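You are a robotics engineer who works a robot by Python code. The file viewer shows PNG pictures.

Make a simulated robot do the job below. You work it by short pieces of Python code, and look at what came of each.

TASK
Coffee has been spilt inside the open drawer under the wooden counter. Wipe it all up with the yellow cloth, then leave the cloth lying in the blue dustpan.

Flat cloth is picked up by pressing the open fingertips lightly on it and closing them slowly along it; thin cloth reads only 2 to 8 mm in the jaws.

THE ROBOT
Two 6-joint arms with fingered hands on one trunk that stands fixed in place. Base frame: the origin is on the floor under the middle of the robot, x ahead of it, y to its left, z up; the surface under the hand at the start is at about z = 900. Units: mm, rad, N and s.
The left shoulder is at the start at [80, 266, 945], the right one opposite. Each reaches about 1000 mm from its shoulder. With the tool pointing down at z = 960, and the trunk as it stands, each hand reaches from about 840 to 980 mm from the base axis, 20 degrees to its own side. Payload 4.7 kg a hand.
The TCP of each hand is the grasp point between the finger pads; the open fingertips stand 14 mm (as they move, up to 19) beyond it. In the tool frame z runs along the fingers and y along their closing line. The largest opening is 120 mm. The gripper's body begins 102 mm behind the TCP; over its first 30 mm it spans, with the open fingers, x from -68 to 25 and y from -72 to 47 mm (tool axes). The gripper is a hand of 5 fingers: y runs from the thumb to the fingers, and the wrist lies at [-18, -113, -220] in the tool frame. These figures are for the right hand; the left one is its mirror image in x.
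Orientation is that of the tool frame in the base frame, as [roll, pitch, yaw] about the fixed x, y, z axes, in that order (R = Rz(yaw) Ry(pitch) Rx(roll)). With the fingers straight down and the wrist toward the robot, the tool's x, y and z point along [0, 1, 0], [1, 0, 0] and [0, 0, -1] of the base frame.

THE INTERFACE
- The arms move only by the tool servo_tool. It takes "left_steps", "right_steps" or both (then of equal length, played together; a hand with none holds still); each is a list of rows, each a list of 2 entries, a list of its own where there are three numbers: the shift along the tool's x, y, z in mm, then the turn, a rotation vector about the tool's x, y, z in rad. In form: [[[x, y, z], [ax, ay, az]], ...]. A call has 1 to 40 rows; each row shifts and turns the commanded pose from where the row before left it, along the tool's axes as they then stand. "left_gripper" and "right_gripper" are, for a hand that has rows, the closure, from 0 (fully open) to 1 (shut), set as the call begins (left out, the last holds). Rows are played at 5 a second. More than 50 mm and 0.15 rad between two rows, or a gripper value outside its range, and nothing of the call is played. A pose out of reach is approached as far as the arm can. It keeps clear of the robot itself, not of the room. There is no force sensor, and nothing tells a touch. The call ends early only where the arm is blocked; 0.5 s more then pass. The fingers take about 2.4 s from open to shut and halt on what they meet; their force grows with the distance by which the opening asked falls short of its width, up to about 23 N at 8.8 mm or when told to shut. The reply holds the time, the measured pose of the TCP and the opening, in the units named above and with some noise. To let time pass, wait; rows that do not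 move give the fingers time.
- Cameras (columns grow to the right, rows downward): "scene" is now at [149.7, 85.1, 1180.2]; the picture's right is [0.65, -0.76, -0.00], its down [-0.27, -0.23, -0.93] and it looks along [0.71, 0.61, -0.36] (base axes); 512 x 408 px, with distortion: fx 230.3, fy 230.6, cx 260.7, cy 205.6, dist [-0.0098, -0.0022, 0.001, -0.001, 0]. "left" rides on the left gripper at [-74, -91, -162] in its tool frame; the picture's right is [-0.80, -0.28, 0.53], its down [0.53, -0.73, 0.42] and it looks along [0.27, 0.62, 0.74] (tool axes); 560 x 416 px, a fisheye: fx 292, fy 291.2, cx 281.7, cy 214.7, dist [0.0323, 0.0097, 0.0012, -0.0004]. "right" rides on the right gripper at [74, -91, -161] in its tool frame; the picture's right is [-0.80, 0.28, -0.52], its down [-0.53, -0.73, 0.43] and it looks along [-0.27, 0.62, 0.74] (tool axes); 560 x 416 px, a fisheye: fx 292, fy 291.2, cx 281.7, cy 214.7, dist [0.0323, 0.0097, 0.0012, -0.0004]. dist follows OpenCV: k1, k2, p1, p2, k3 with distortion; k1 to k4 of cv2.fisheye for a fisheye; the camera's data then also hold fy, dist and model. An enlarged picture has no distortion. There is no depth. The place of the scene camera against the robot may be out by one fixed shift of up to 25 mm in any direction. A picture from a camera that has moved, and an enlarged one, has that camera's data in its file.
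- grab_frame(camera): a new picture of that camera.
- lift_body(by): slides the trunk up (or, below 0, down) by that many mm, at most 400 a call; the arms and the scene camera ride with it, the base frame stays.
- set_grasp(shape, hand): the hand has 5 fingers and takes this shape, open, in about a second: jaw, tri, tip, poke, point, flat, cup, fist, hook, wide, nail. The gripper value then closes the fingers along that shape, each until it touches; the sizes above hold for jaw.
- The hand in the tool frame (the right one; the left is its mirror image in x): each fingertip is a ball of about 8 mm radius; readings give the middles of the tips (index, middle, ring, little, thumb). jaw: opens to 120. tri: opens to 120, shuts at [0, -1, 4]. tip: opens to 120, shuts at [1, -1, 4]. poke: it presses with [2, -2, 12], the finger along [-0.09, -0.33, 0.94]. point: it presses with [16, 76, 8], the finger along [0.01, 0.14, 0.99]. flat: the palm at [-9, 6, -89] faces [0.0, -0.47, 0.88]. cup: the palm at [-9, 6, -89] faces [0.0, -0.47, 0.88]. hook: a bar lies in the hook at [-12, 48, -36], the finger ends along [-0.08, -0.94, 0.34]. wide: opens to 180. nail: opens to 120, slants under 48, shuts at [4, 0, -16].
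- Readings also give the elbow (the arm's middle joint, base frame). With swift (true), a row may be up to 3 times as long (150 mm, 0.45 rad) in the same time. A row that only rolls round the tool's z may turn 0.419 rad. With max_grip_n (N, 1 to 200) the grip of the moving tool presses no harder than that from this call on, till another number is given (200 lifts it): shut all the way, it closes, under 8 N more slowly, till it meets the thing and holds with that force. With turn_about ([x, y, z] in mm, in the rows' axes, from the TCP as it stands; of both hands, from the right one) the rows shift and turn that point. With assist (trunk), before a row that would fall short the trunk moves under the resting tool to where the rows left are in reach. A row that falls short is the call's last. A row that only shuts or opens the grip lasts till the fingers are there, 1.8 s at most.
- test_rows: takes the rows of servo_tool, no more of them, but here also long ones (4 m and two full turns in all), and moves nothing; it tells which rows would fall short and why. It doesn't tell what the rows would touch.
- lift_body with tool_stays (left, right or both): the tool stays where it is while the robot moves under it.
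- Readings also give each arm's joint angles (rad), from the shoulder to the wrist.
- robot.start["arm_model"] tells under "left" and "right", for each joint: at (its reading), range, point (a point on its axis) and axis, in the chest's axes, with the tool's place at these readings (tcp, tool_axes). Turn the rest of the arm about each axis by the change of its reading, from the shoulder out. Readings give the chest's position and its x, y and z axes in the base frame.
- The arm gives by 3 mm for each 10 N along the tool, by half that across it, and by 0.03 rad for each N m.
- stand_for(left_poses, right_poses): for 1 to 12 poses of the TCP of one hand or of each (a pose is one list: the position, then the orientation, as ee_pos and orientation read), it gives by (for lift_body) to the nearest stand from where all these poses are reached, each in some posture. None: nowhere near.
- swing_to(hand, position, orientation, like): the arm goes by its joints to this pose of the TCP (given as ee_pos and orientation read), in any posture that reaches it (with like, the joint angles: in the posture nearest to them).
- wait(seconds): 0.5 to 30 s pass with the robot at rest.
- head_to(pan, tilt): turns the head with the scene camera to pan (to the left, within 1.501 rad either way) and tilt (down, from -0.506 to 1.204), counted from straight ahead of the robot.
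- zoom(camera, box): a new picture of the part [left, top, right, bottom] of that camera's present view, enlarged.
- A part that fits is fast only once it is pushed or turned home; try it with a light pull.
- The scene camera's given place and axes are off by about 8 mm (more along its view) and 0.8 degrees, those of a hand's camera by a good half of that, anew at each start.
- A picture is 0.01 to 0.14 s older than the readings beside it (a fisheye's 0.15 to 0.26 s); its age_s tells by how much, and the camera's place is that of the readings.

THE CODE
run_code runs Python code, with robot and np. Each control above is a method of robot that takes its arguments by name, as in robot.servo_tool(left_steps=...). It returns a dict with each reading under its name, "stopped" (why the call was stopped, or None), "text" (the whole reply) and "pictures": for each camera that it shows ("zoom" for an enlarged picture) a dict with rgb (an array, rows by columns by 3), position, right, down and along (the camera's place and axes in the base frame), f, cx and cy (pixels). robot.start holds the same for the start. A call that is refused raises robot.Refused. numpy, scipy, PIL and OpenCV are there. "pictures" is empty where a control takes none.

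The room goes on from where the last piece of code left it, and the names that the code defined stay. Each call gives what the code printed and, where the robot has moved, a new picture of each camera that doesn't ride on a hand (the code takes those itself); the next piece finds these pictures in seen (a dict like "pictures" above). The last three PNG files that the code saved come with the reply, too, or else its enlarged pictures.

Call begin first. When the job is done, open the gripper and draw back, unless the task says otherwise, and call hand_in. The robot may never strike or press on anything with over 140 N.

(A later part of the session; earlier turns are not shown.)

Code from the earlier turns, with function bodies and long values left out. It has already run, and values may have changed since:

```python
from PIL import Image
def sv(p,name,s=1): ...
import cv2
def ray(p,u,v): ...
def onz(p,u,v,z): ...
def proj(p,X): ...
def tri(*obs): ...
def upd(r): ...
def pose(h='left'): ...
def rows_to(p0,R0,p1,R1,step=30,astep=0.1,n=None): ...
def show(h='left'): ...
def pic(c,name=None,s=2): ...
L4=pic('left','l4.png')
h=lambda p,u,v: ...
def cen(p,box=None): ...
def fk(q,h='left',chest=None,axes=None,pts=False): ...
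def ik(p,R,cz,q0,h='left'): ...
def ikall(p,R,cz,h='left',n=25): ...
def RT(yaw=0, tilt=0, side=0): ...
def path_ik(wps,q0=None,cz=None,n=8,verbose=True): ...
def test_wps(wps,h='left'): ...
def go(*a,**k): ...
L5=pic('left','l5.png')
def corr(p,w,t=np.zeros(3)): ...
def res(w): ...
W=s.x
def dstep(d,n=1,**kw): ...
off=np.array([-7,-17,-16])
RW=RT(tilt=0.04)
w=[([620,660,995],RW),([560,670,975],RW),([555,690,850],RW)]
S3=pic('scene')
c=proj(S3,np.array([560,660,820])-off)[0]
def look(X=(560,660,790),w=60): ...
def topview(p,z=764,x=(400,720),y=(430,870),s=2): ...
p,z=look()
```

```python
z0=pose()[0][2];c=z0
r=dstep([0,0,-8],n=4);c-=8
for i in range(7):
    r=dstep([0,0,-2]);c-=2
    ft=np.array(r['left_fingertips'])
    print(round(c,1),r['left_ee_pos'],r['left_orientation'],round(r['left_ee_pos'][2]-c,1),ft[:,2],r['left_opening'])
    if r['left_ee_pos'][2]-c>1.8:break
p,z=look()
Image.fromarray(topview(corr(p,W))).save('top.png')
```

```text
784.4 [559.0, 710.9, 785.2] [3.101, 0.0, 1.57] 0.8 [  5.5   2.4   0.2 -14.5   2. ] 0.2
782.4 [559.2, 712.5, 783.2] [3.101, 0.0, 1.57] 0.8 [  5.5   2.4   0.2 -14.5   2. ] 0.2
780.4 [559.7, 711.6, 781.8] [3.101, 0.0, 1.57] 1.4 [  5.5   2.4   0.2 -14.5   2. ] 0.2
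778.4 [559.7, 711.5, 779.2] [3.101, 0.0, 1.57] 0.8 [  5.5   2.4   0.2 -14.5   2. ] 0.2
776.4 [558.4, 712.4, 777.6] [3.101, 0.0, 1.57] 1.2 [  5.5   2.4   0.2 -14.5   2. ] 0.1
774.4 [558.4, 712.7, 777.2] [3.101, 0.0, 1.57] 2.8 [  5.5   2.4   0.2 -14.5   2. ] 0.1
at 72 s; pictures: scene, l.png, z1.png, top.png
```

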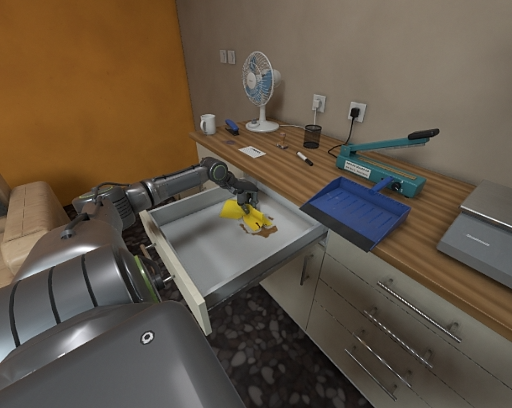

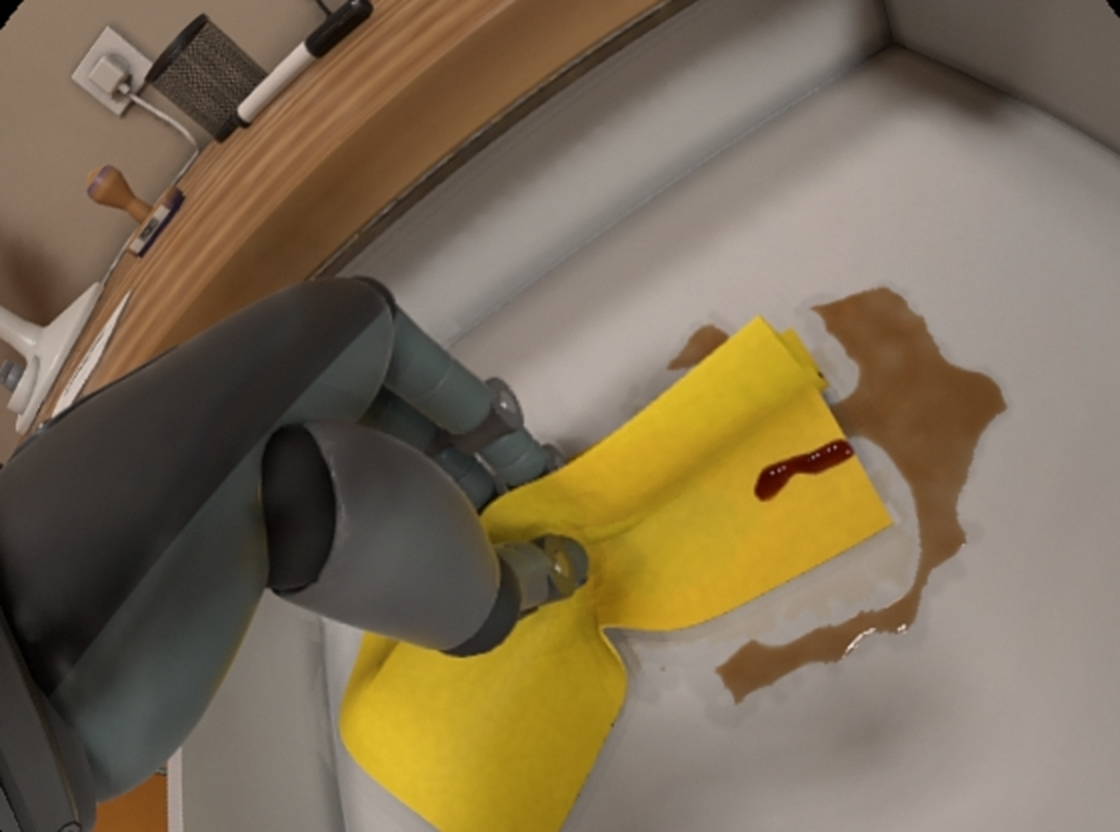

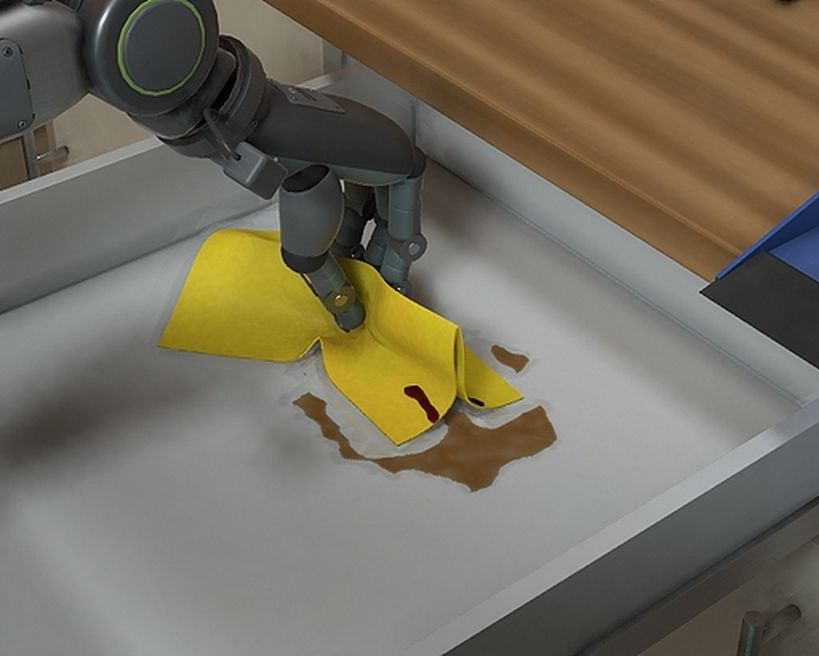

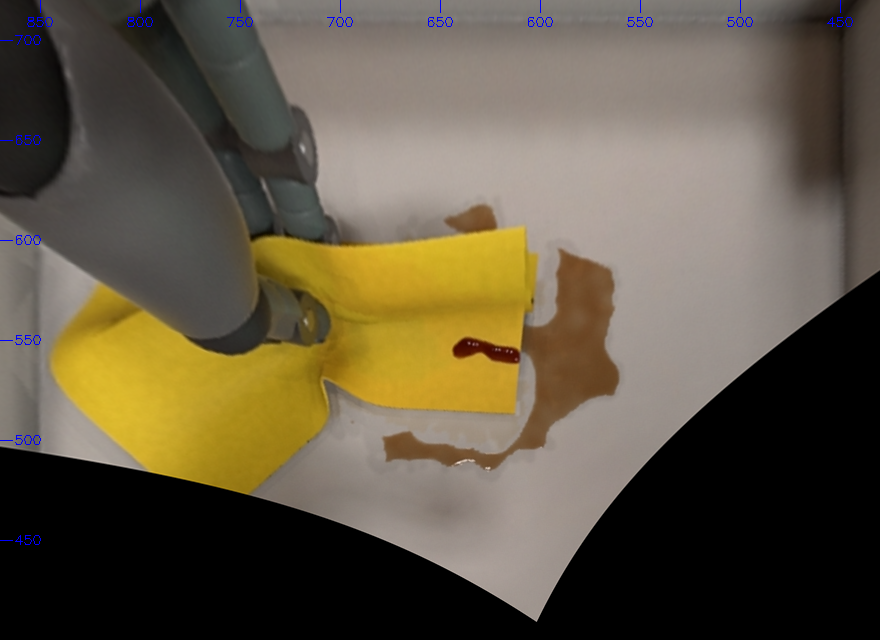

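```python
def tv(name=None):
    robot.wait(seconds=0.5)
    p=pic('left');im=topview(corr(p,W),x=(440,680),y=(450,800),s=1.6)
    if name:Image.fromarray(im).save(name)
    return im
def sz(X=(560,640,770),w=42):
    S_=pic('scene');c=proj(S_,np.array(X)-off)[0]
    z=robot.zoom(camera='scene',box=[int(c[0]-w),int(c[1]-w*0.75),int(c[0]+w),int(c[1]+w*0.75)])['pictures']['zoom']
    return cv2.resize(z['rgb'],(560,420),interpolation=cv2.INTER_CUBIC)
def sheet(L,name='sheet.png'):
    Image.fromarray(np.hstack([np.vstack(x) for x in L])).save(name)
upd(robot.wait(seconds=10))
A=[(tv(),sz())]
dstep([0,-10,0],n=10);show();A.append((tv(),sz()))
dstep([0,-15,0],n=15);show();A.append((tv(),sz()))
sheet(A)
```

```text
left [559.9, 702.3, 777.2] [3.098, 0.0, 1.568] open 0.2 q [0.026, 1.239, 0.0, 1.506, 1.281, -0.885, -0.072] elb [110.5, 673.1, 1003.8] chest [3.0, 3.4, 1144.6] t 85.7
left [559.6, 687.0, 776.3] [3.098, 0.0, 1.568] open 0.2 q [0.019, 1.232, 0.0, 1.557, 1.237, -0.894, -0.012] elb [107.4, 671.0, 1002.7] chest [3.0, 3.4, 1144.6] t 89.6
at 90 s; pictures: scene, sheet.png
```

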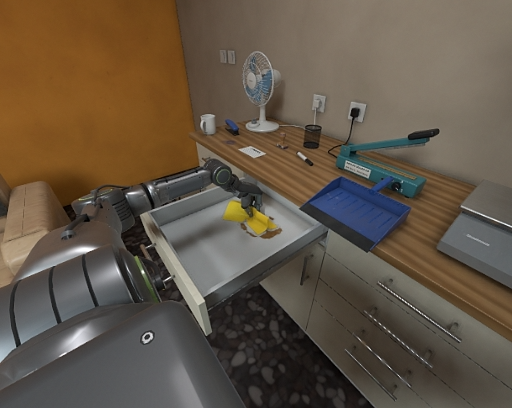

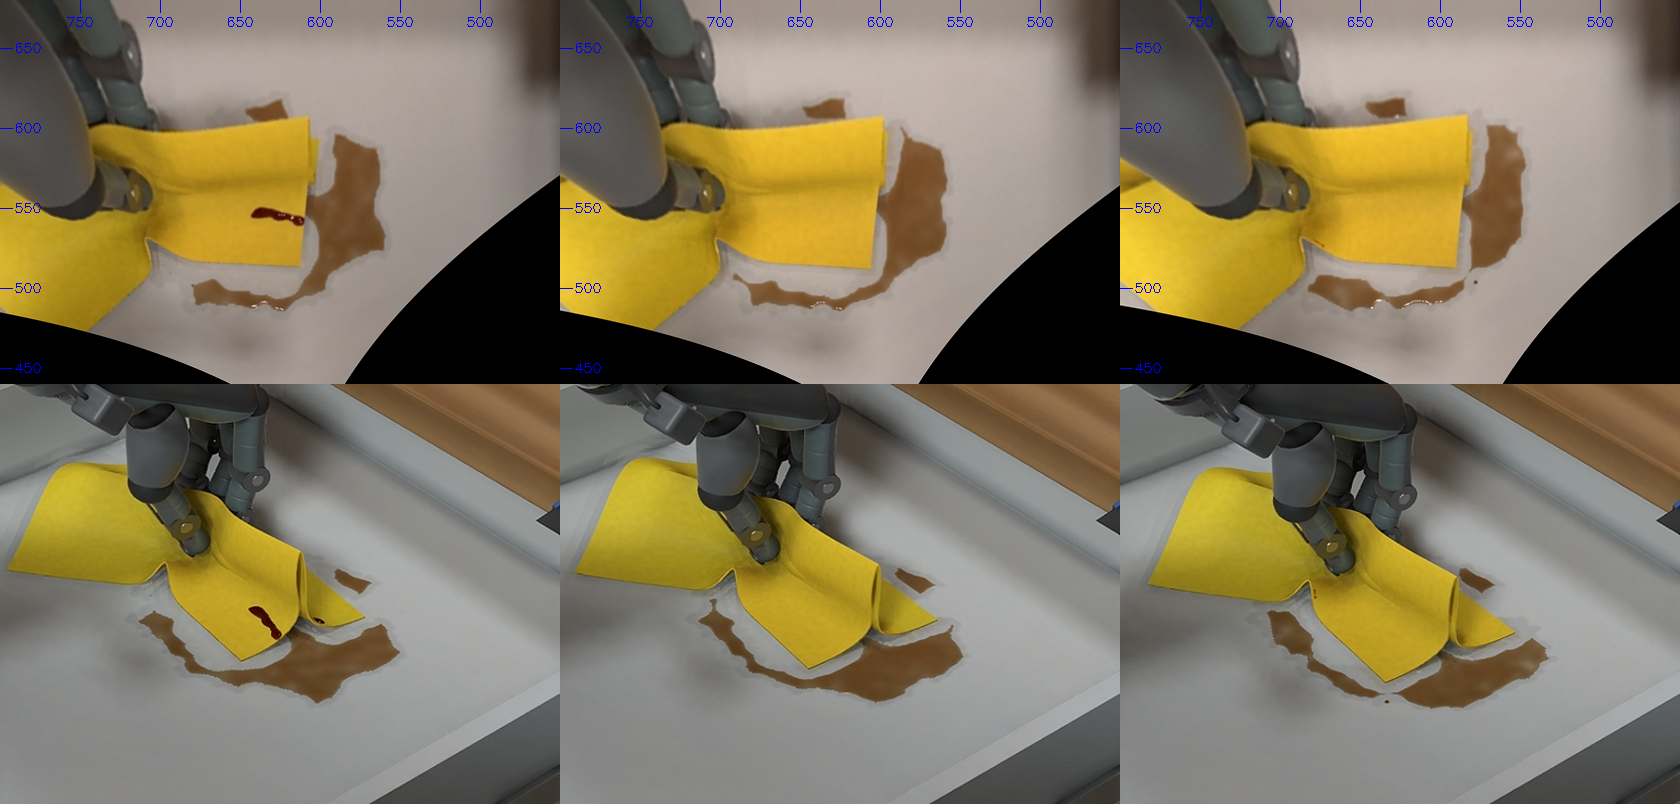

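```python
def amount(im,s=1.6,dbg=None):
    a=(im.astype(float)/255)**2.2+1e-4
    r_,g_,b_=im[...,0].astype(float),im[...,1].astype(float),im[...,2].astype(float)
    yel=(g_>0.68*r_)&(b_<0.5*g_)&(r_>110)
    yel=cv2.dilate(yel.astype(np.uint8),np.ones((5,5)))>0
    d=np.log(a[...,0]/a[...,1]); 
    flo=(~yel)&(r_>140)&(b_>0.8*r_); base=np.median(d[flo])
    m=(~yel)&(d-base>0.22)&(r_>30)&(b_<0.75*r_)
    m[:, :60]=False
    m[:40]=False
    n,l,st,c=cv2.connectedComponentsWithStats(m.astype(np.uint8))
    out=[]
    for i in range(1,n):
        if st[i,4]<8: continue
        mm=l==i
        out.append((round(680-c[i][1]/s),round(800-c[i][0]/s),round(st[i,4]/s/s),round((d-base)[mm].sum()/s/s)))
    return out
for a,b in A: print(amount(a))
for p in (L5,L4): print(amount(topview(corr(p,W),x=(440,680),y=(450,800),s=1.6)))
```

```text
[(644, 460, 438, 132), (611, 634, 191, 125), (573, 731, 430, 137), (600, 697, 7, 2), (538, 596, 3449, 2168), (550, 735, 8, 3), (545, 627, 81, 250)]
[(652, 744, 8, 2), (644, 460, 431, 133), (611, 633, 270, 157), (603, 740, 25, 7), (538, 594, 3373, 2219), (592, 739, 7, 2), (574, 725, 271, 82), (554, 709, 52, 16), (550, 727, 7, 2)]
[(644, 460, 416, 124), (612, 633, 253, 158), (603, 724, 25, 7), (555, 565, 2271, 1445), (593, 723, 4, 1), (575, 708, 227, 69), (554, 694, 47, 14), (551, 711, 6, 2), (497, 640, 1044, 576), (504, 578, 4, 2)]
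[(654, 465, 6, 1), (559, 652, 2207, 5751)]
[(647, 458, 248, 72), (559, 652, 2113, 5160)]
at 90 s; pictures: none, as the robot has not moved
```

```python
dstep([0,0,20],n=10)
go([555,690,850],RW,step=8)
A=[(tv(),sz())]
go([520,740,880],RW,step=12)
A.append((tv(),sz()))
sheet(A)
for a,b in A: print(amount(a))
pic('left','l.png');
```

```text
left [554.8, 690.7, 850.1] [3.101, 0.002, 1.57] open 0.2 q [0.003, 1.405, 0.0, 1.616, 1.368, -0.892, 0.054] elb [103.5, 687.3, 1073.3] chest [3.5, 3.9, 1144.6] t 94.8
left [521.5, 739.8, 879.6] [3.109, -0.003, 1.576] open 0.2 q [-0.171, 1.6, 0.0, 1.543, 1.672, -0.728, -0.108] elb [77.4, 695.1, 1150.9] chest [3.2, 4.0, 1144.6] t 96.9
[(655, 722, 7, 4), (655, 702, 8, 2), (645, 459, 370, 111), (615, 742, 617, 235), (604, 761, 48, 12), (553, 564, 2189, 1408), (584, 758, 16, 5), (495, 645, 997, 580), (459, 720, 13, 3)]
[(643, 459, 425, 125), (551, 565, 2433, 1563), (511, 695, 27, 6), (509, 684, 56, 14), (494, 644, 1041, 641)]
at 97 s; pictures: scene, sheet.png, l.png
```

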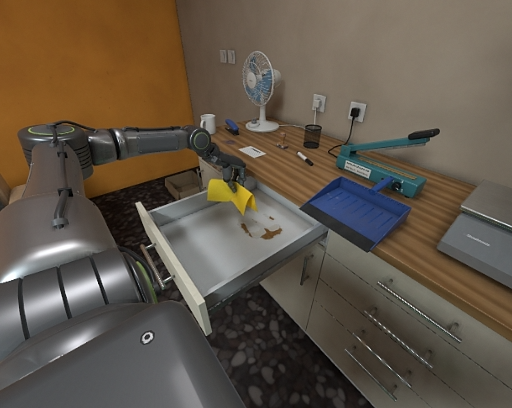

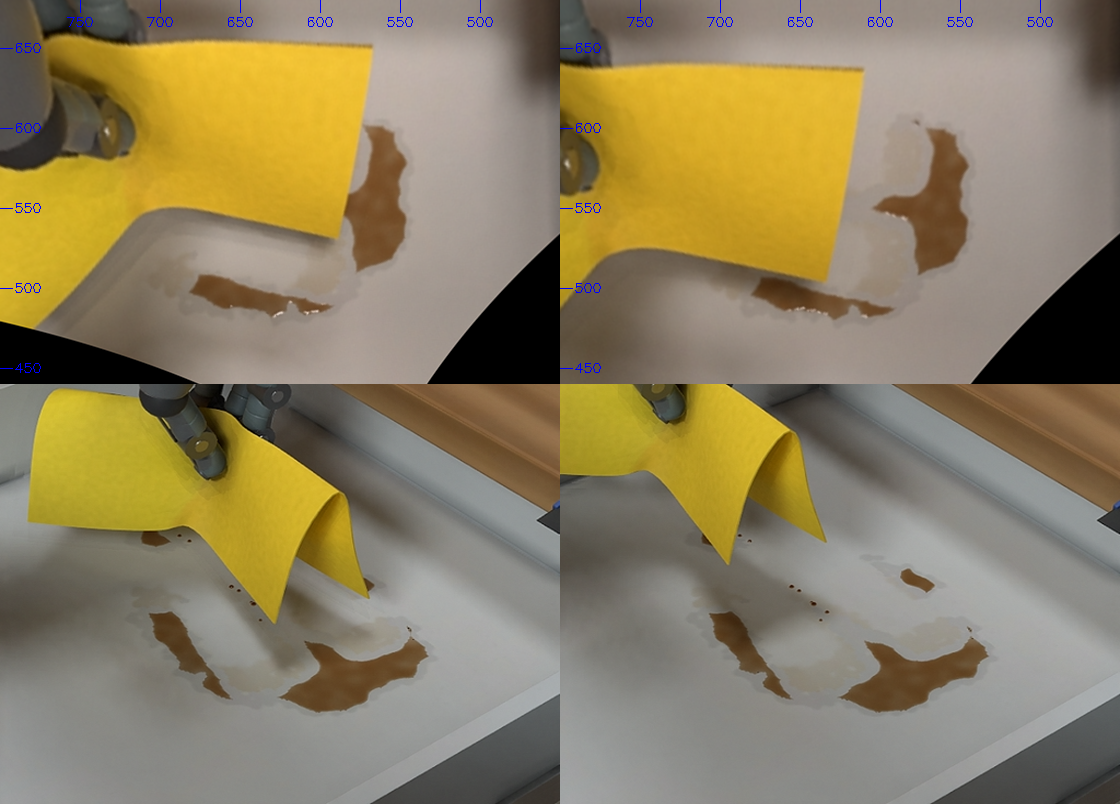

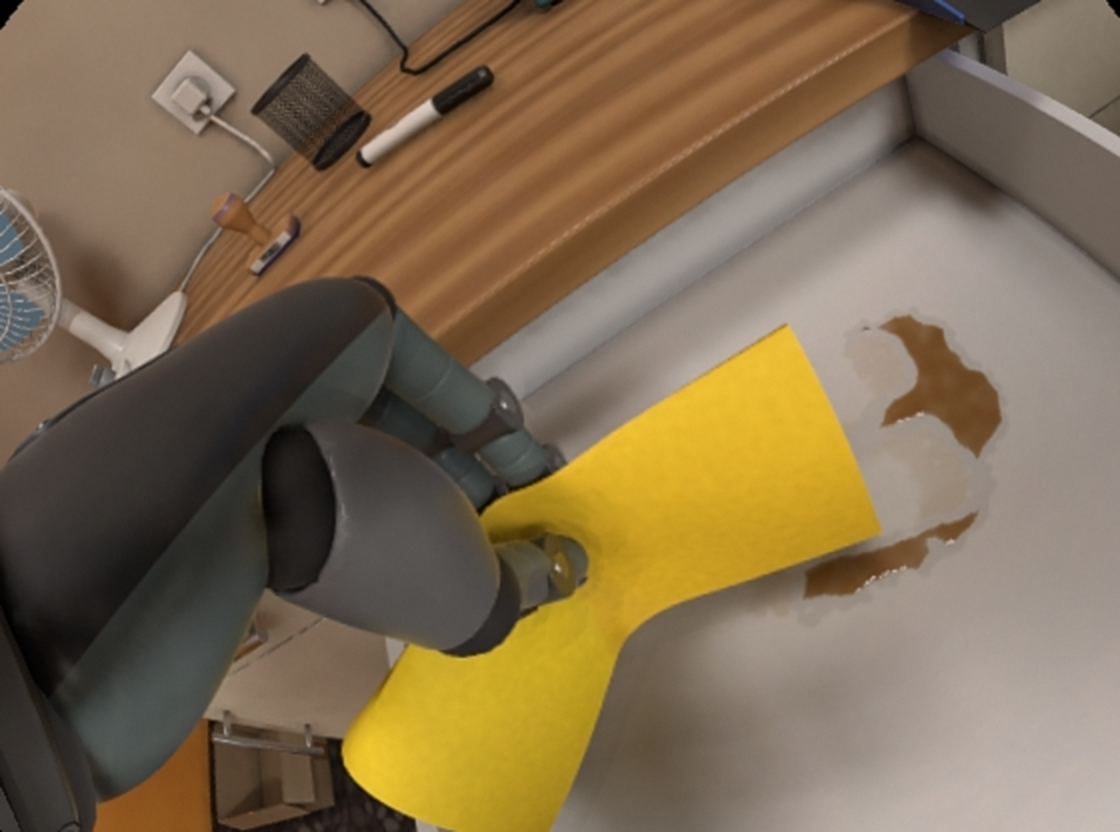

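```python
go([530,740,935],RW,step=12)
def stop(x=(400,720),y=(430,870),s=2,w=62,X=(560,655,764)):
    S_=pic('scene');c=proj(S_,np.array(X)-off)[0]
    z=robot.zoom(camera='scene',box=[int(c[0]-w),int(c[1]-w*0.8),int(c[0]+w),int(c[1]+w*0.8)])['pictures']['zoom']
    z=dict(z);z['position']=z['position']+off
    return topview(z,x=x,y=y,s=s),z
im,z=stop();Image.fromarray(im).save('top.png');sv(z,'z1.png',2)
p=pic('left');Image.fromarray(topview(corr(p,W))).save('top2.png')
```

```text
left [529.0, 739.9, 935.4] [3.098, -0.001, 1.568] open 0.2 q [-0.197, 1.735, 0.0, 1.531, 1.843, -0.702, -0.155] elb [87.2, 690.2, 1204.3] chest [3.3, 4.0, 1144.6] t 99.6
at 100 s; pictures: scene, top.png, z1.png, top2.png
```

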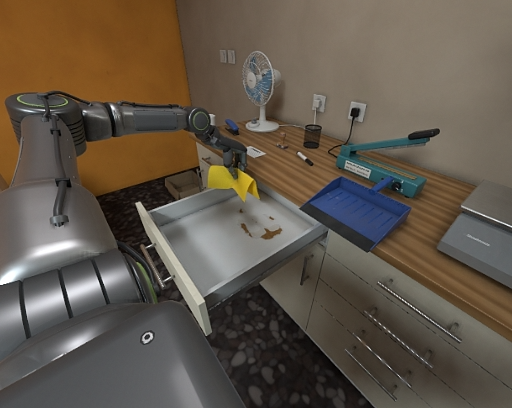

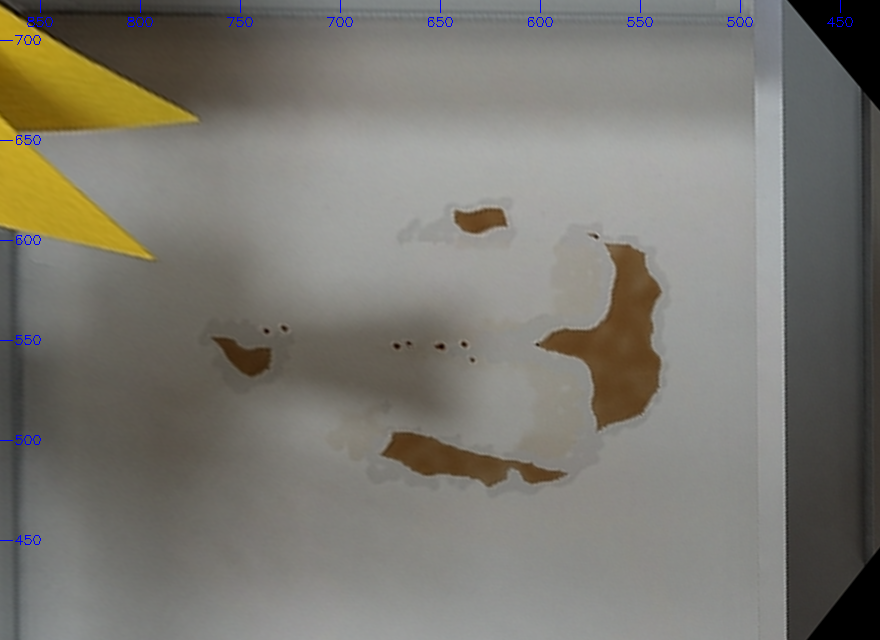

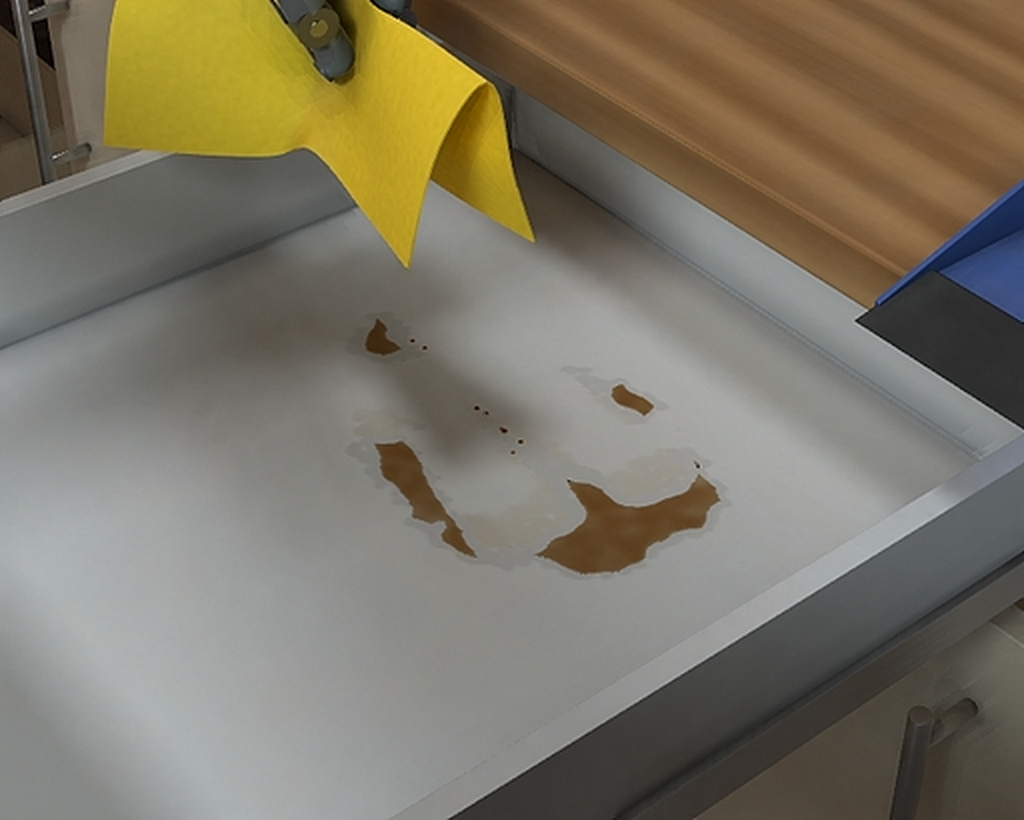

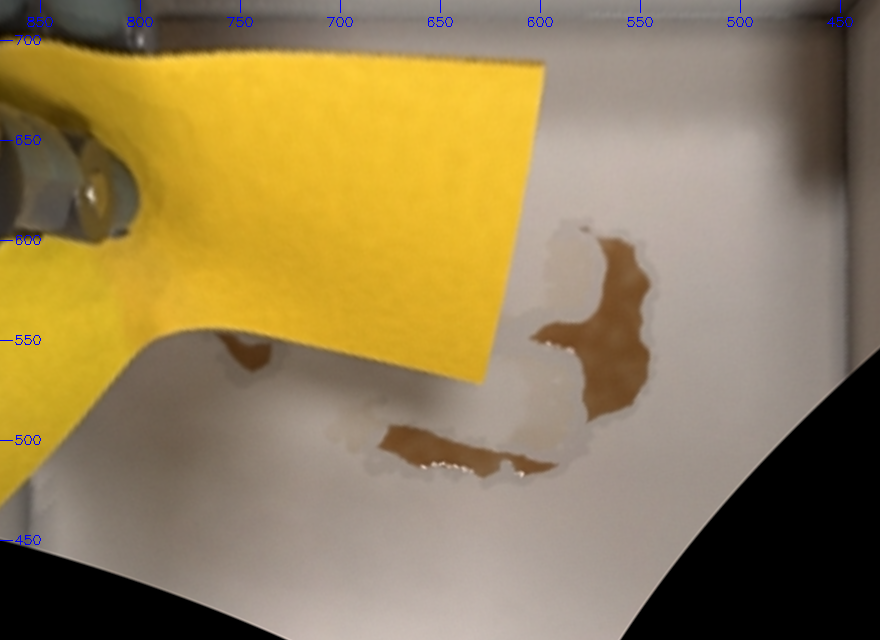

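```python
RW2=RT(tilt=0.14)
w=[([550,660,900],RW2),([560,628,840],RW2),([582,628,822],RW2),([582,628,778],RW2),([500,628,778],RW2),([440,628,778],RW2)]
print(test_wps(w)); path_ik(w,n=1)
for p,R in w[:3]: go(p,R,step=15)
def st():
    return stop(x=(400,700),y=(470,820),s=1.6)[0]
def hv():
    robot.wait(seconds=0.5)
    return topview(corr(pic('left'),W),x=(400,700),y=(470,820),s=1.6)
A=[(hv(),st())]
go([582,628,795],RW2,step=3);A.append((hv(),st()))
sheet(A);look();
```

```text
every row is in reach
left fingertips at the last pose, as now bent (base frame): [[453.0, 619.0, 775.0], [448.0, 640.0, 776.0], [444.0, 660.0, 779.0], [444.0, 678.0, 793.0], [436.0, 626.0, 775.0]]
[550. 660. 900.] [-0.14  1.58  0.    1.77  1.38 -0.66  0.25] 0.0 [  83.  697. 1147.]
[560. 628. 840.] [-0.05  1.34  0.    1.81  1.13 -0.82  0.3 ] 0.0 [  92.  685. 1047.]
[582. 628. 822.] [ 0.04  1.24  0.    1.74  1.09 -0.89  0.22] 0.0 [ 113.  672. 1006.]
[582. 628. 778.] [ 0.03  1.14  0.    1.7   1.03 -0.87  0.16] 0.0 [112. 657. 968.]
[500. 628. 778.] [-0.27  1.34  0.    1.87  1.02 -0.63  0.37] 0.0 [  39.  685. 1049.]
[440. 628. 778.] [-0.55  1.54  0.    1.97  0.8  -0.37  0.74] 0.0 [  15.  693. 1140.]
left [550.0, 658.4, 899.3] [3.0, 0.002, 1.567] open 0.2 q [-0.171, 1.618, 0.0, 1.78, 1.391, -0.625, 0.272] elb [81.2, 694.1, 1157.9] chest [3.3, 3.9, 1144.6] t 102.3
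left [560.7, 627.9, 841.7] [2.998, 0.002, 1.567] open 0.2 q [-0.059, 1.37, 0.0, 1.824, 1.134, -0.799, 0.321] elb [89.6, 687.4, 1054.9] chest [3.5, 3.8, 1144.6] t 103.8
left [582.7, 627.9, 821.9] [3.008, -0.002, 1.578] open 0.2 q [0.03, 1.251, 0.0, 1.758, 1.082, -0.89, 0.25] elb [111.8, 672.2, 1011.4] chest [3.5, 3.7, 1144.6] t 105.5
left [582.2, 630.1, 795.4] [2.998, 0.0, 1.569] open 0.2 q [0.017, 1.199, 0.0, 1.731, 1.058, -0.864, 0.202] elb [107.2, 662.6, 988.2] chest [3.5, 3.8, 1144.6] t 108.3
at 109 s; pictures: scene, sheet.png, l.png, z1.png
```

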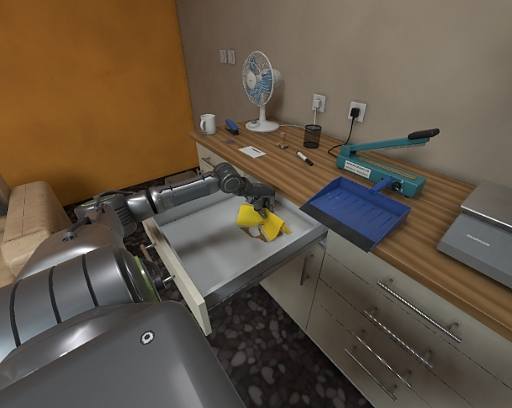

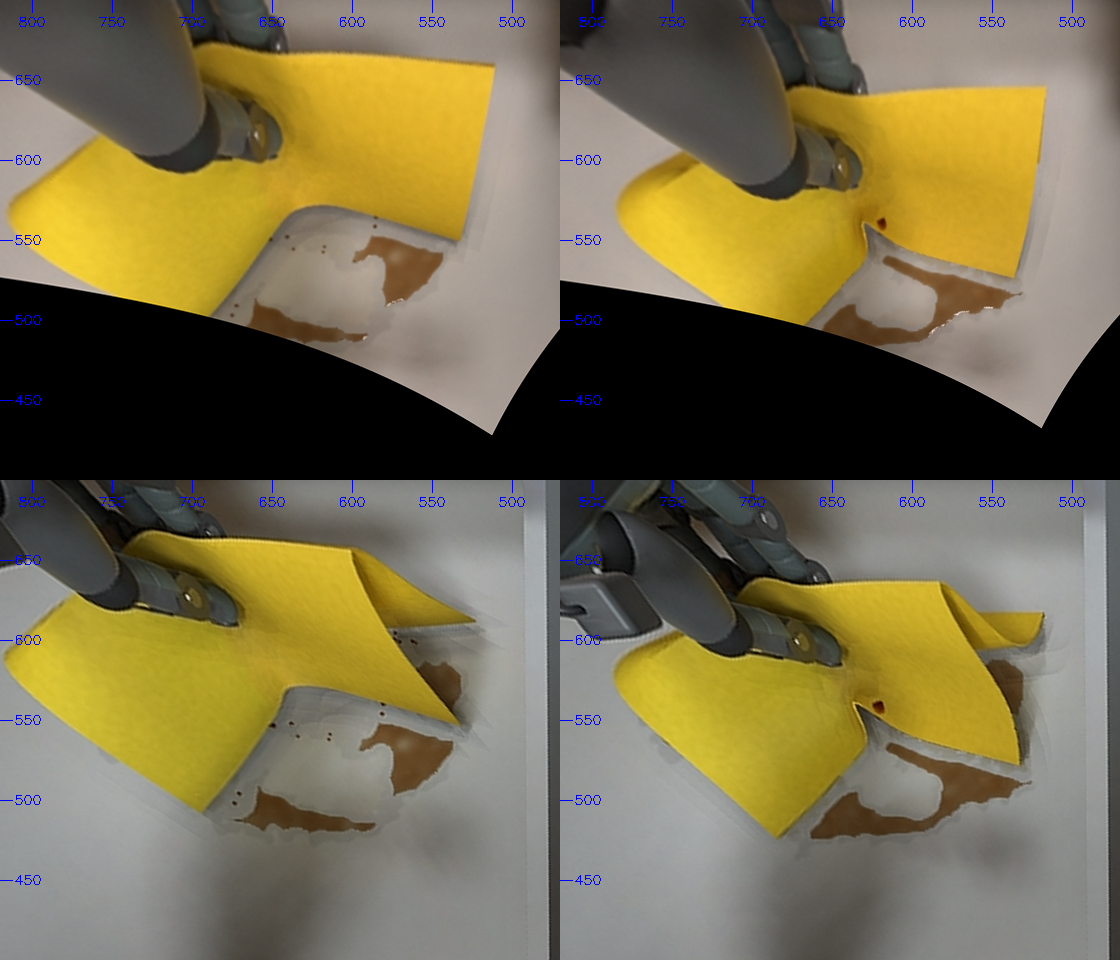

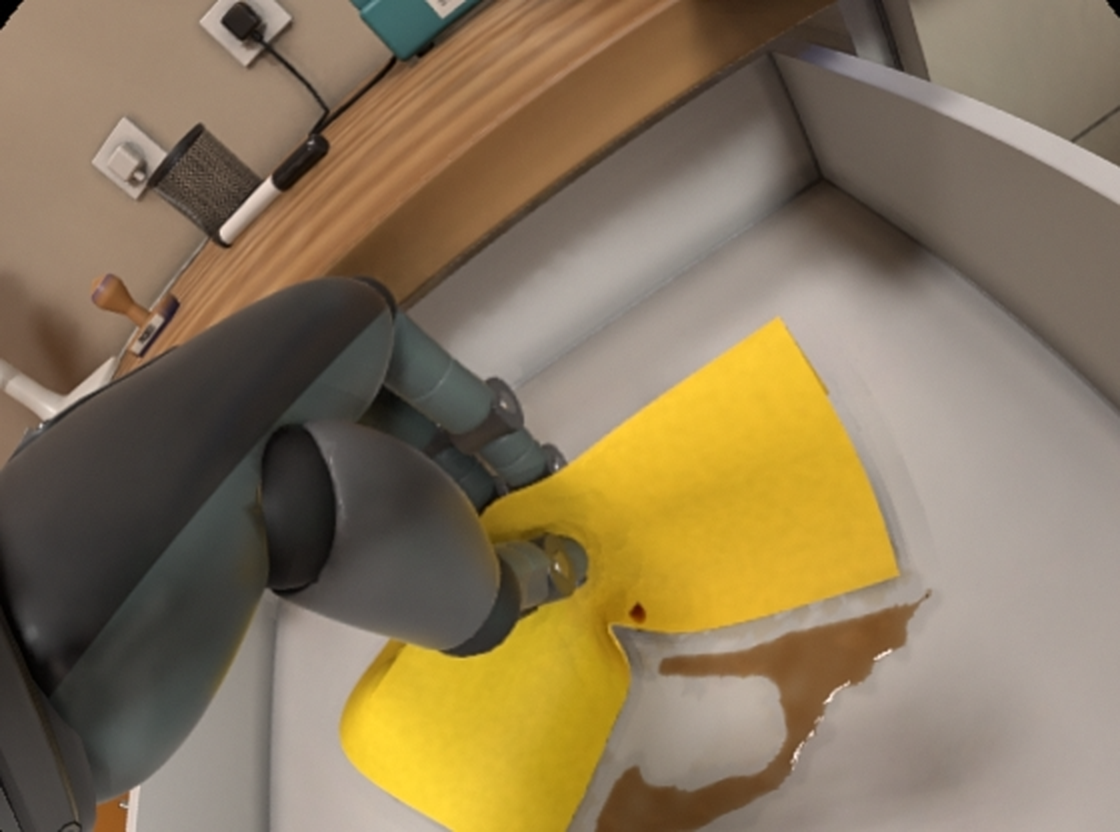

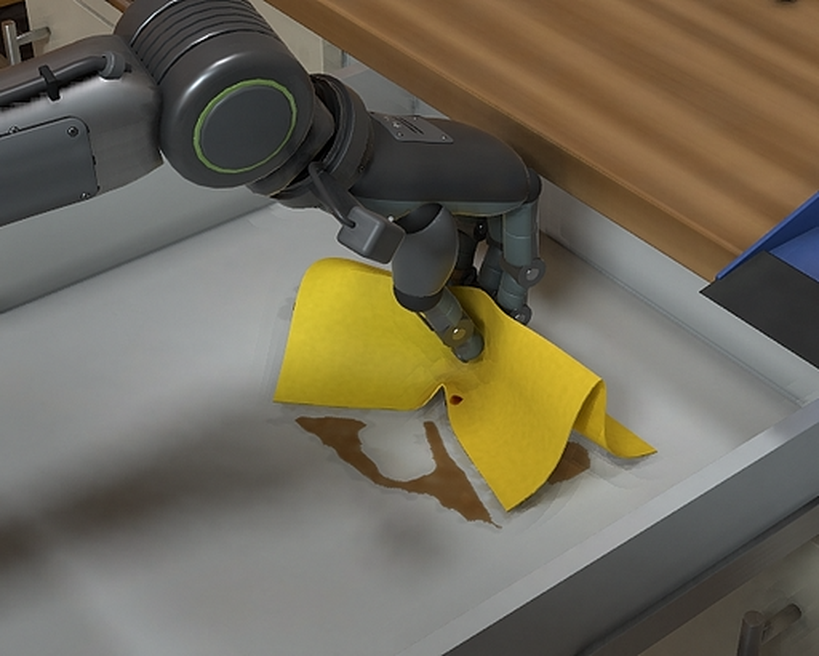

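```python
z0=pose()[0][2];c=z0
r=dstep([0,0,-(z0-781)],n=10);c=781
for i in range(6):
    r=dstep([0,0,-2]);c-=2
    print(round(c,1),r['left_ee_pos'],r['left_orientation'],round(r['left_ee_pos'][2]-c,1),r['left_opening'])
    if r['left_ee_pos'][2]-c>2.0:break
def st():
    return stop(x=(350,650),y=(470,820),s=1.6,X=(520,640,764),w=66)[0]
A=[(hv(),st())]
upd(robot.wait(seconds=5))
dstep([-25,0,0],n=25);show();A.append((hv(),st()))
dstep([-25,0,0],n=25);show();A.append((hv(),st()))
sheet(A)
```

```text
779 [582.0, 628.9, 779.5] [3.0, 0.0, 1.569] 0.5 0.2
777 [580.7, 628.4, 777.3] [3.0, 0.002, 1.569] 0.3 0.2
775 [580.6, 628.5, 776.9] [2.998, 0.002, 1.569] 1.9 0.2
773 [582.3, 630.1, 775.8] [2.998, 0.001, 1.57] 2.8 0.2
left [557.8, 629.6, 774.4] [2.992, -0.001, 1.572] open 0.7 q [-0.066, 1.206, 0.0, 1.759, 1.044, -0.792, 0.222] elb [83.0, 667.6, 990.7] chest [3.8, 1.6, 1143.5] t 124.7
left [533.0, 629.6, 775.8] [2.992, -0.001, 1.57] open 0.3 q [-0.155, 1.267, 0.0, 1.812, 1.045, -0.717, 0.279] elb [61.5, 675.0, 1014.3] chest [3.6, 1.5, 1143.5] t 131.2
at 132 s; pictures: scene, sheet.png
```

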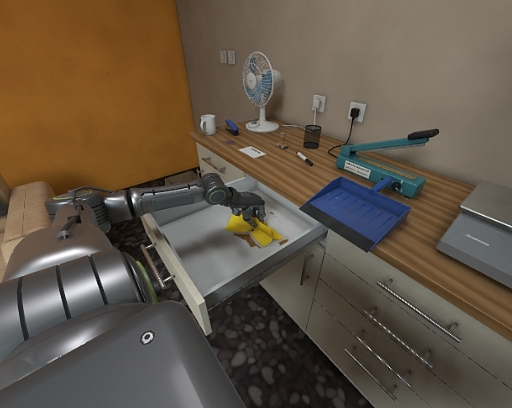

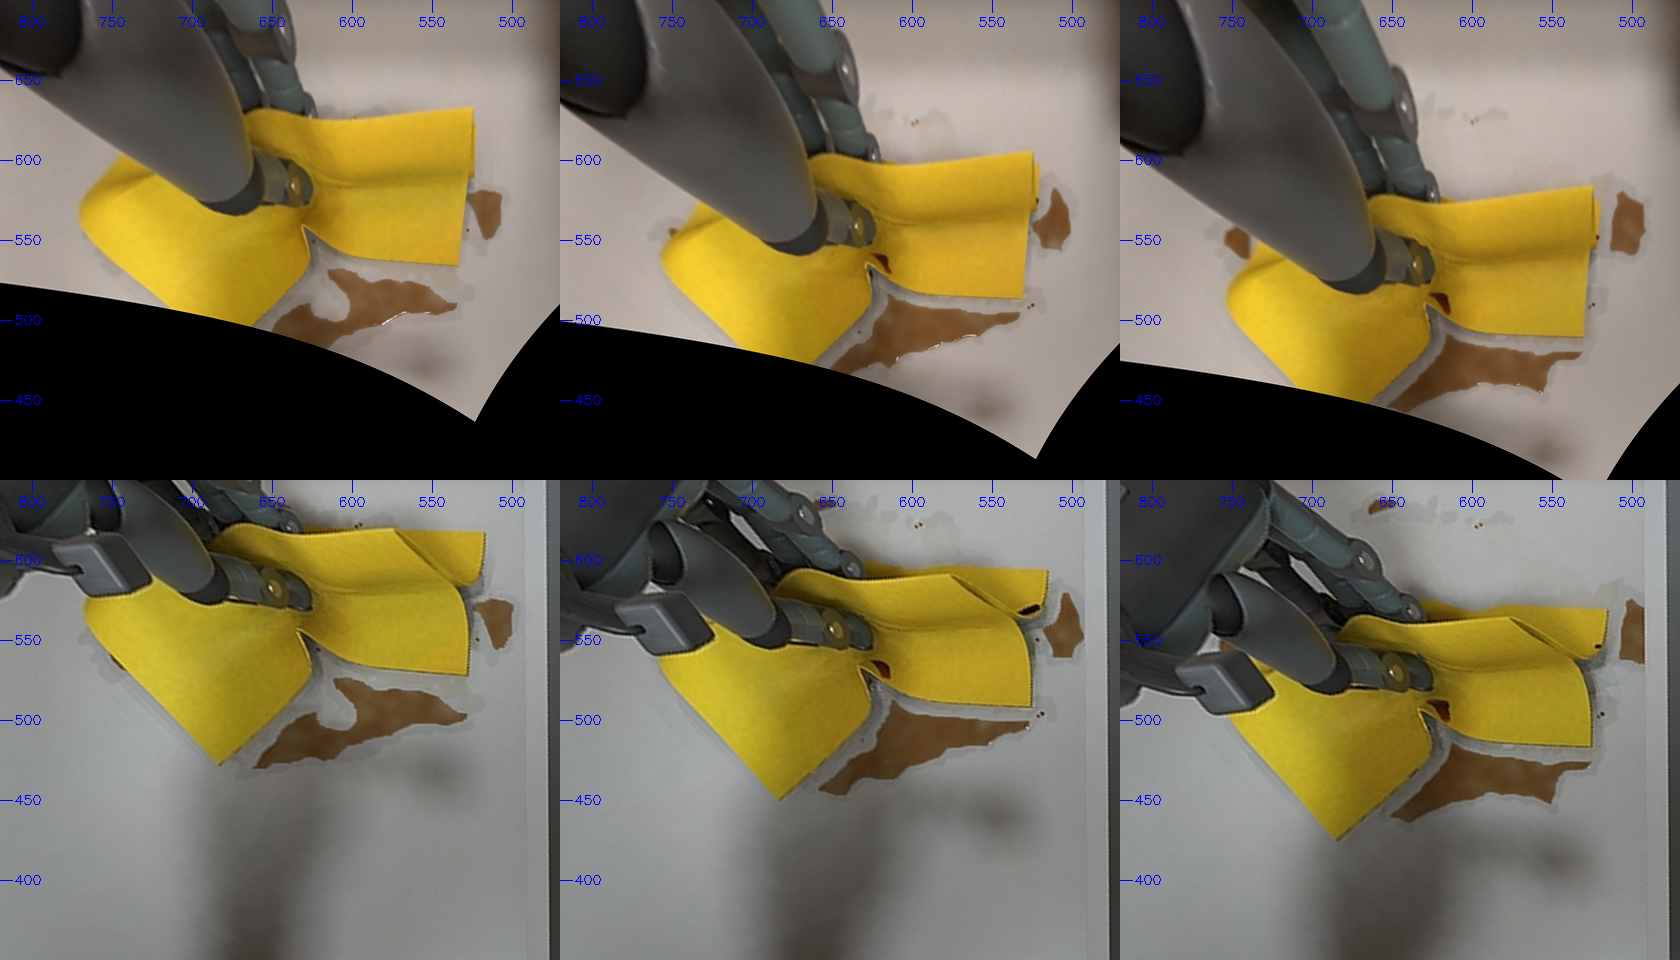

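```python
def amt(im,x1=650,y1=820,s=1.6):
    a=(im.astype(float)/255)**2.2+1e-4
    r_,g_,b_=[im[...,i].astype(float) for i in range(3)]
    yel=(g_>0.78*r_)&(b_<0.5*g_)&(r_>70)
    yel=cv2.dilate(yel.astype(np.uint8),np.ones((3,3)))>0
    d=np.log(a[...,0]/a[...,1])
    m=(~yel)&(d>0.3)&(r_>30)&(b_<0.7*r_)
    n,l,st_,c=cv2.connectedComponentsWithStats(m.astype(np.uint8))
    out=[]
    for i in range(1,n):
        if st_[i,4]<4: continue
        mm=l==i
        out.append((round(x1-c[i][1]/s),round(y1-c[i][0]/s),round(st_[i,4]/s/s),round(d[mm].sum()/s/s)))
    return sum(o[3] for o in out),out
print(amt(im,720,870,2))
for a,b in A: print(amt(b))
dstep([0,0,20],n=5); go([533,625,850],RW,step=12)
A=[(hv(),st())];print(amt(A[-1][1]))
go([465,600,840],RW,step=15)
go([465,600,781],RW,step=10); dstep([0,0,-7],n=2);show()
A.append((hv(),st()));print(amt(A[-1][1]))
upd(robot.wait(seconds=10))
A.append((hv(),st()));print(amt(A[-1][1]))
sheet(A)
```

```text
(3821, [(697, 808, 1377, 478), (713, 829, 1, 0), (713, 821, 6, 2), (713, 794, 1, 0), (713, 793, 1, 0), (711, 855, 2, 1), (710, 826, 2, 1), (701, 796, 2, 1), (668, 856, 654, 409), (679, 784, 1, 0), (677, 776, 2, 0), (674, 783, 2, 1), (610, 630, 230, 162), (549, 561, 2519, 1777), (556, 728, 4, 3), (555, 737, 3, 2), (542, 747, 320, 259), (547, 672, 6, 5), (548, 666, 3, 2), (548, 638, 4, 3), (547, 650, 10, 7), (540, 634, 2, 1), (490, 641, 1034, 707)])
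(2200, [(634, 644, 9, 4), (619, 697, 31, 14), (622, 624, 3, 1), (622, 596, 4, 2), (619, 680, 2, 1), (618, 622, 17, 15), (606, 676, 251, 137), (593, 644, 12, 5), (578, 642, 2, 0), (576, 675, 2, 1), (563, 510, 443, 252), (574, 666, 9, 4), (572, 644, 2, 1), (572, 639, 2, 1), (569, 628, 2, 1), (559, 631, 4, 2), (551, 630, 5, 2), (546, 628, 2, 1), (544, 621, 2, 1), (498, 597, 2730, 1755)])
(2645, [(635, 656, 55, 32), (594, 695, 17, 7), (591, 619, 101, 72), (576, 667, 325, 176), (588, 696, 4, 1), (557, 505, 546, 347), (571, 525, 2, 2), (568, 523, 4, 3), (564, 732, 2, 1), (552, 647, 79, 28), (562, 646, 11, 4), (549, 676, 2, 1), (549, 670, 4, 2), (546, 626, 2, 1), (544, 628, 2, 1), (532, 619, 73, 145), (535, 630, 2, 1), (524, 627, 7, 4), (485, 599, 2560, 1815), (504, 519, 3, 2)])
(2492, [(634, 658, 77, 45), (554, 500, 476, 289), (565, 620, 100, 69), (562, 678, 5, 2), (549, 669, 154, 71), (546, 754, 42, 22), (546, 520, 7, 9), (529, 646, 79, 27), (528, 651, 2, 1), (521, 678, 3, 1), (521, 673, 2, 1), (521, 668, 2, 1), (520, 661, 4, 2), (507, 619, 111, 203), (508, 629, 3, 2), (504, 630, 2, 1), (504, 519, 2, 2), (462, 593, 2380, 1744)])
left [531.5, 626.3, 851.7] [3.105, 0.0, 1.571] open 0.2 q [-0.098, 1.466, 0.0, 1.854, 1.23, -0.852, 0.339] elb [85.3, 694.7, 1095.1] chest [3.8, 3.5, 1142.1] t 135.1
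(3310, [(640, 798, 70, 35), (625, 758, 349, 210), (602, 615, 519, 346), (635, 786, 2, 1), (617, 747, 2, 1), (610, 745, 10, 3), (606, 720, 2, 1), (604, 716, 2, 1), (599, 746, 5, 1), (600, 800, 2, 1), (598, 774, 2, 1), (589, 737, 2, 1), (588, 730, 2, 1), (555, 499, 455, 312), (543, 570, 84, 27), (534, 673, 26, 8), (532, 671, 2, 0), (503, 618, 9, 5), (504, 519, 4, 2), (502, 521, 4, 2), (481, 713, 3, 1), (482, 612, 3, 2), (481, 609, 2, 1), (455, 602, 3149, 2318), (473, 635, 5, 1), (470, 645, 5, 2), (470, 643, 2, 0), (470, 631, 2, 1), (466, 660, 2, 0), (466, 654, 4, 1), (458, 665, 2, 0), (439, 657, 18, 6), (429, 648, 23, 7), (431, 664, 5, 2), (425, 638, 18, 6), (421, 666, 5, 2), (421, 660, 2, 1)])
left [466.8, 599.3, 838.5] [3.103, 0.001, 1.571] open 0.2 q [-0.496, 1.775, 0.0, 2.042, 0.99, -0.456, 0.81] elb [65.3, 686.3, 1220.6] chest [3.6, 3.5, 1142.1] t 137.3
left [464.5, 601.0, 783.1] [3.095, -0.001, 1.572] open 0.2 q [-0.358, 1.452, 0.0, 2.007, 0.976, -0.67, 0.55] elb [31.2, 691.0, 1096.1] chest [3.5, 3.4, 1142.1] t 139.1
left [463.9, 598.4, 776.3] [3.094, -0.003, 1.572] open 0.2 q [-0.347, 1.424, 0.0, 2.005, 0.967, -0.688, 0.534] elb [32.6, 690.2, 1083.2] chest [3.2, 3.1, 1142.2] t 139.9
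(1998, [(634, 658, 75, 43), (555, 499, 467, 292), (494, 593, 25, 11), (469, 628, 434, 179), (477, 622, 2, 1), (475, 616, 2, 0), (445, 586, 446, 242), (462, 568, 2, 1), (460, 703, 2, 1), (460, 565, 5, 3), (459, 618, 2, 1), (454, 699, 4, 1), (451, 648, 2, 1), (451, 643, 2, 1), (446, 605, 2, 1), (443, 494, 2, 1), (435, 617, 20, 8), (429, 634, 3, 2), (396, 629, 1893, 1197), (362, 652, 19, 11), (355, 649, 3, 1)])
(1416, [(634, 658, 75, 43), (555, 499, 464, 289), (494, 593, 27, 13), (482, 641, 184, 66), (476, 621, 2, 1), (474, 625, 8, 3), (472, 618, 10, 4), (452, 615, 101, 35), (464, 499, 2, 1), (447, 587, 266, 108), (459, 703, 6, 2), (454, 620, 11, 4), (451, 632, 2, 1), (446, 706, 5, 2), (446, 605, 2, 1), (433, 620, 67, 28), (427, 632, 2, 1), (390, 635, 1296, 806), (417, 594, 3, 2), (410, 593, 9, 3), (386, 654, 2, 1), (363, 655, 4, 2)])
at 151 s; pictures: scene, sheet.png
```

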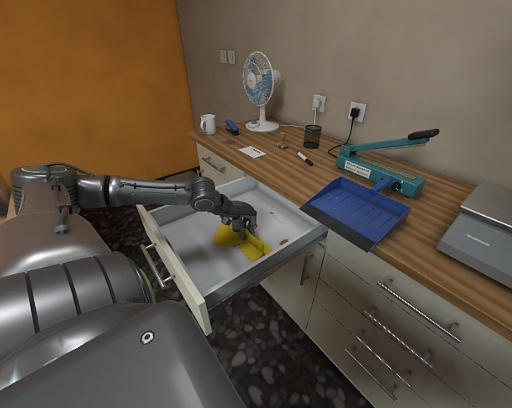

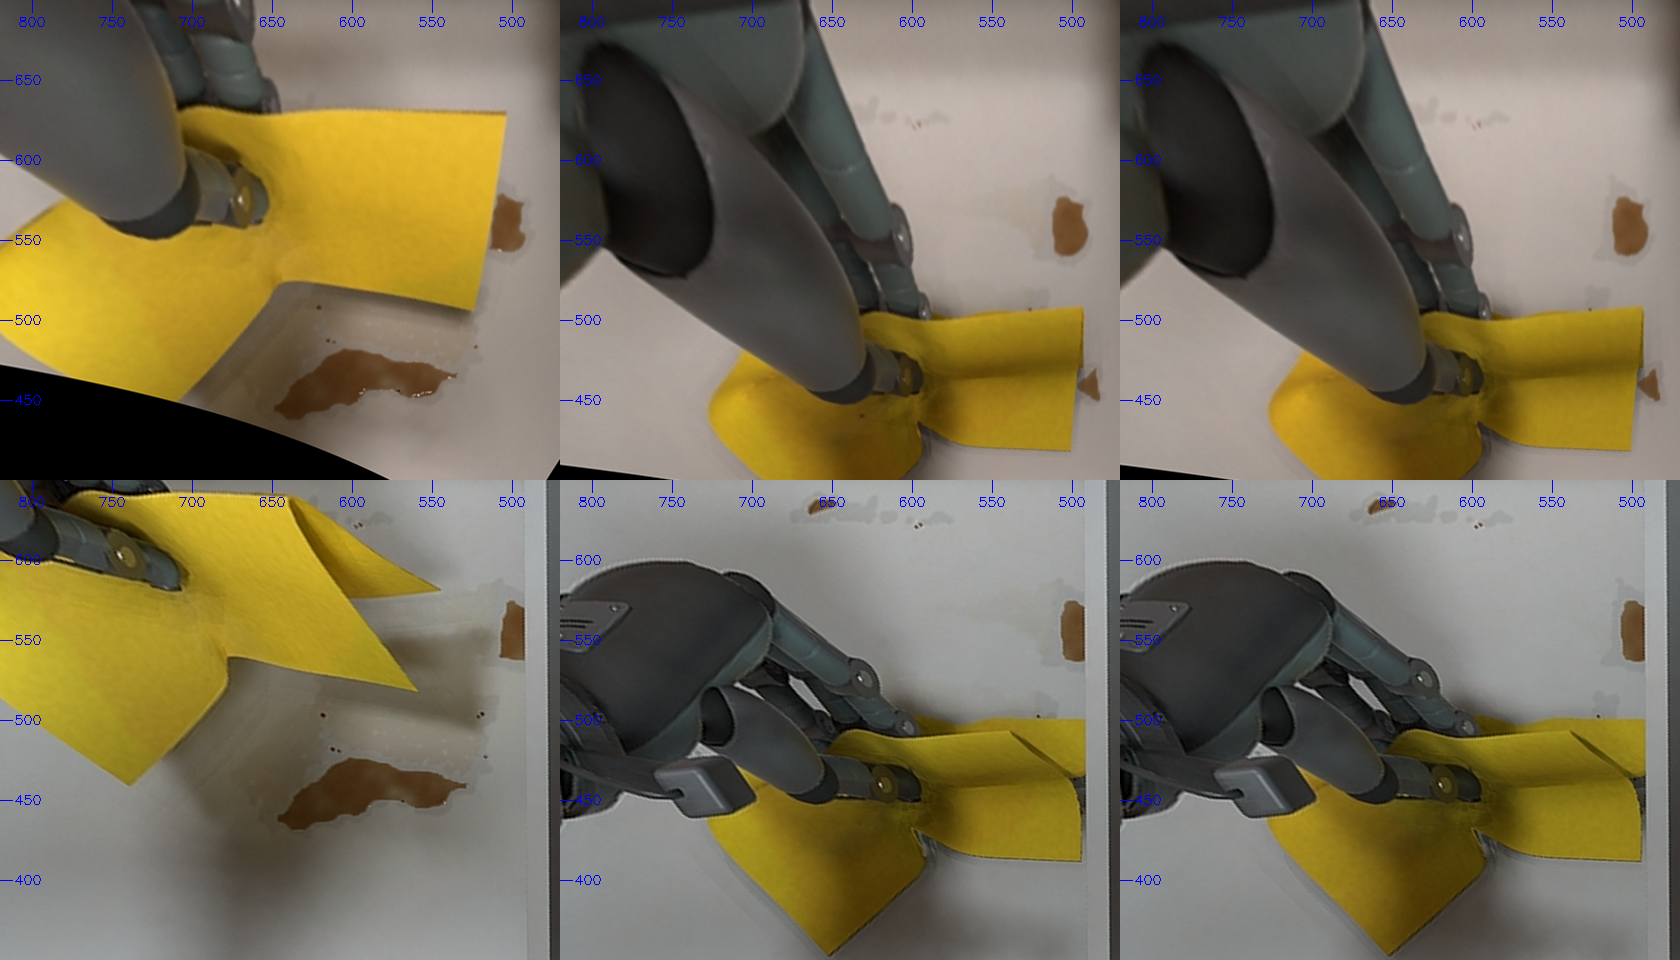

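```python
dstep([0,0,20],n=5); go([480,600,850],RW,step=10)
def survey():
    im,z=stop(x=(330,720),y=(430,870),s=2,X=(520,650,764),w=74);Image.fromarray(im).save('top.png');sv(z,'z1.png',2)
    p=pic('left');Image.fromarray(topview(corr(p,W),x=(330,720))).save('top2.png')
    return im
w=[([540,660,880],RW),([540,740,935],RW)]
print(test_wps(w))
for p,R in w: go(p,R,step=15)
robot.wait(seconds=0.5)
im=survey()
```

```text
left [479.8, 599.8, 850.5] [3.101, 0.004, 1.569] open 0.2 q [-0.429, 1.751, 0.0, 2.025, 1.087, -0.506, 0.712] elb [67.3, 687.7, 1215.4] chest [3.4, 3.7, 1142.4] t 155.3
every row is in reach
left fingertips at the last pose, as now bent (base frame): [[552.0, 733.0, 929.0], [547.0, 754.0, 930.0], [543.0, 774.0, 934.0], [545.0, 792.0, 948.0], [536.0, 740.0, 932.0]]
left [541.5, 659.2, 878.9] [3.103, 0.0, 1.571] open 0.2 q [-0.082, 1.532, 0.0, 1.754, 1.377, -0.826, 0.216] elb [89.0, 696.0, 1127.2] chest [4.0, 3.2, 1142.5] t 158.0
left [541.0, 740.9, 934.5] [3.103, 0.0, 1.571] open 0.2 q [-0.073, 1.648, 0.0, 1.504, 1.726, -0.824, -0.12] elb [93.6, 693.7, 1173.3] chest [3.9, 3.4, 1142.5] t 159.9
at 160 s; pictures: scene, top.png, z1.png, top2.png
```

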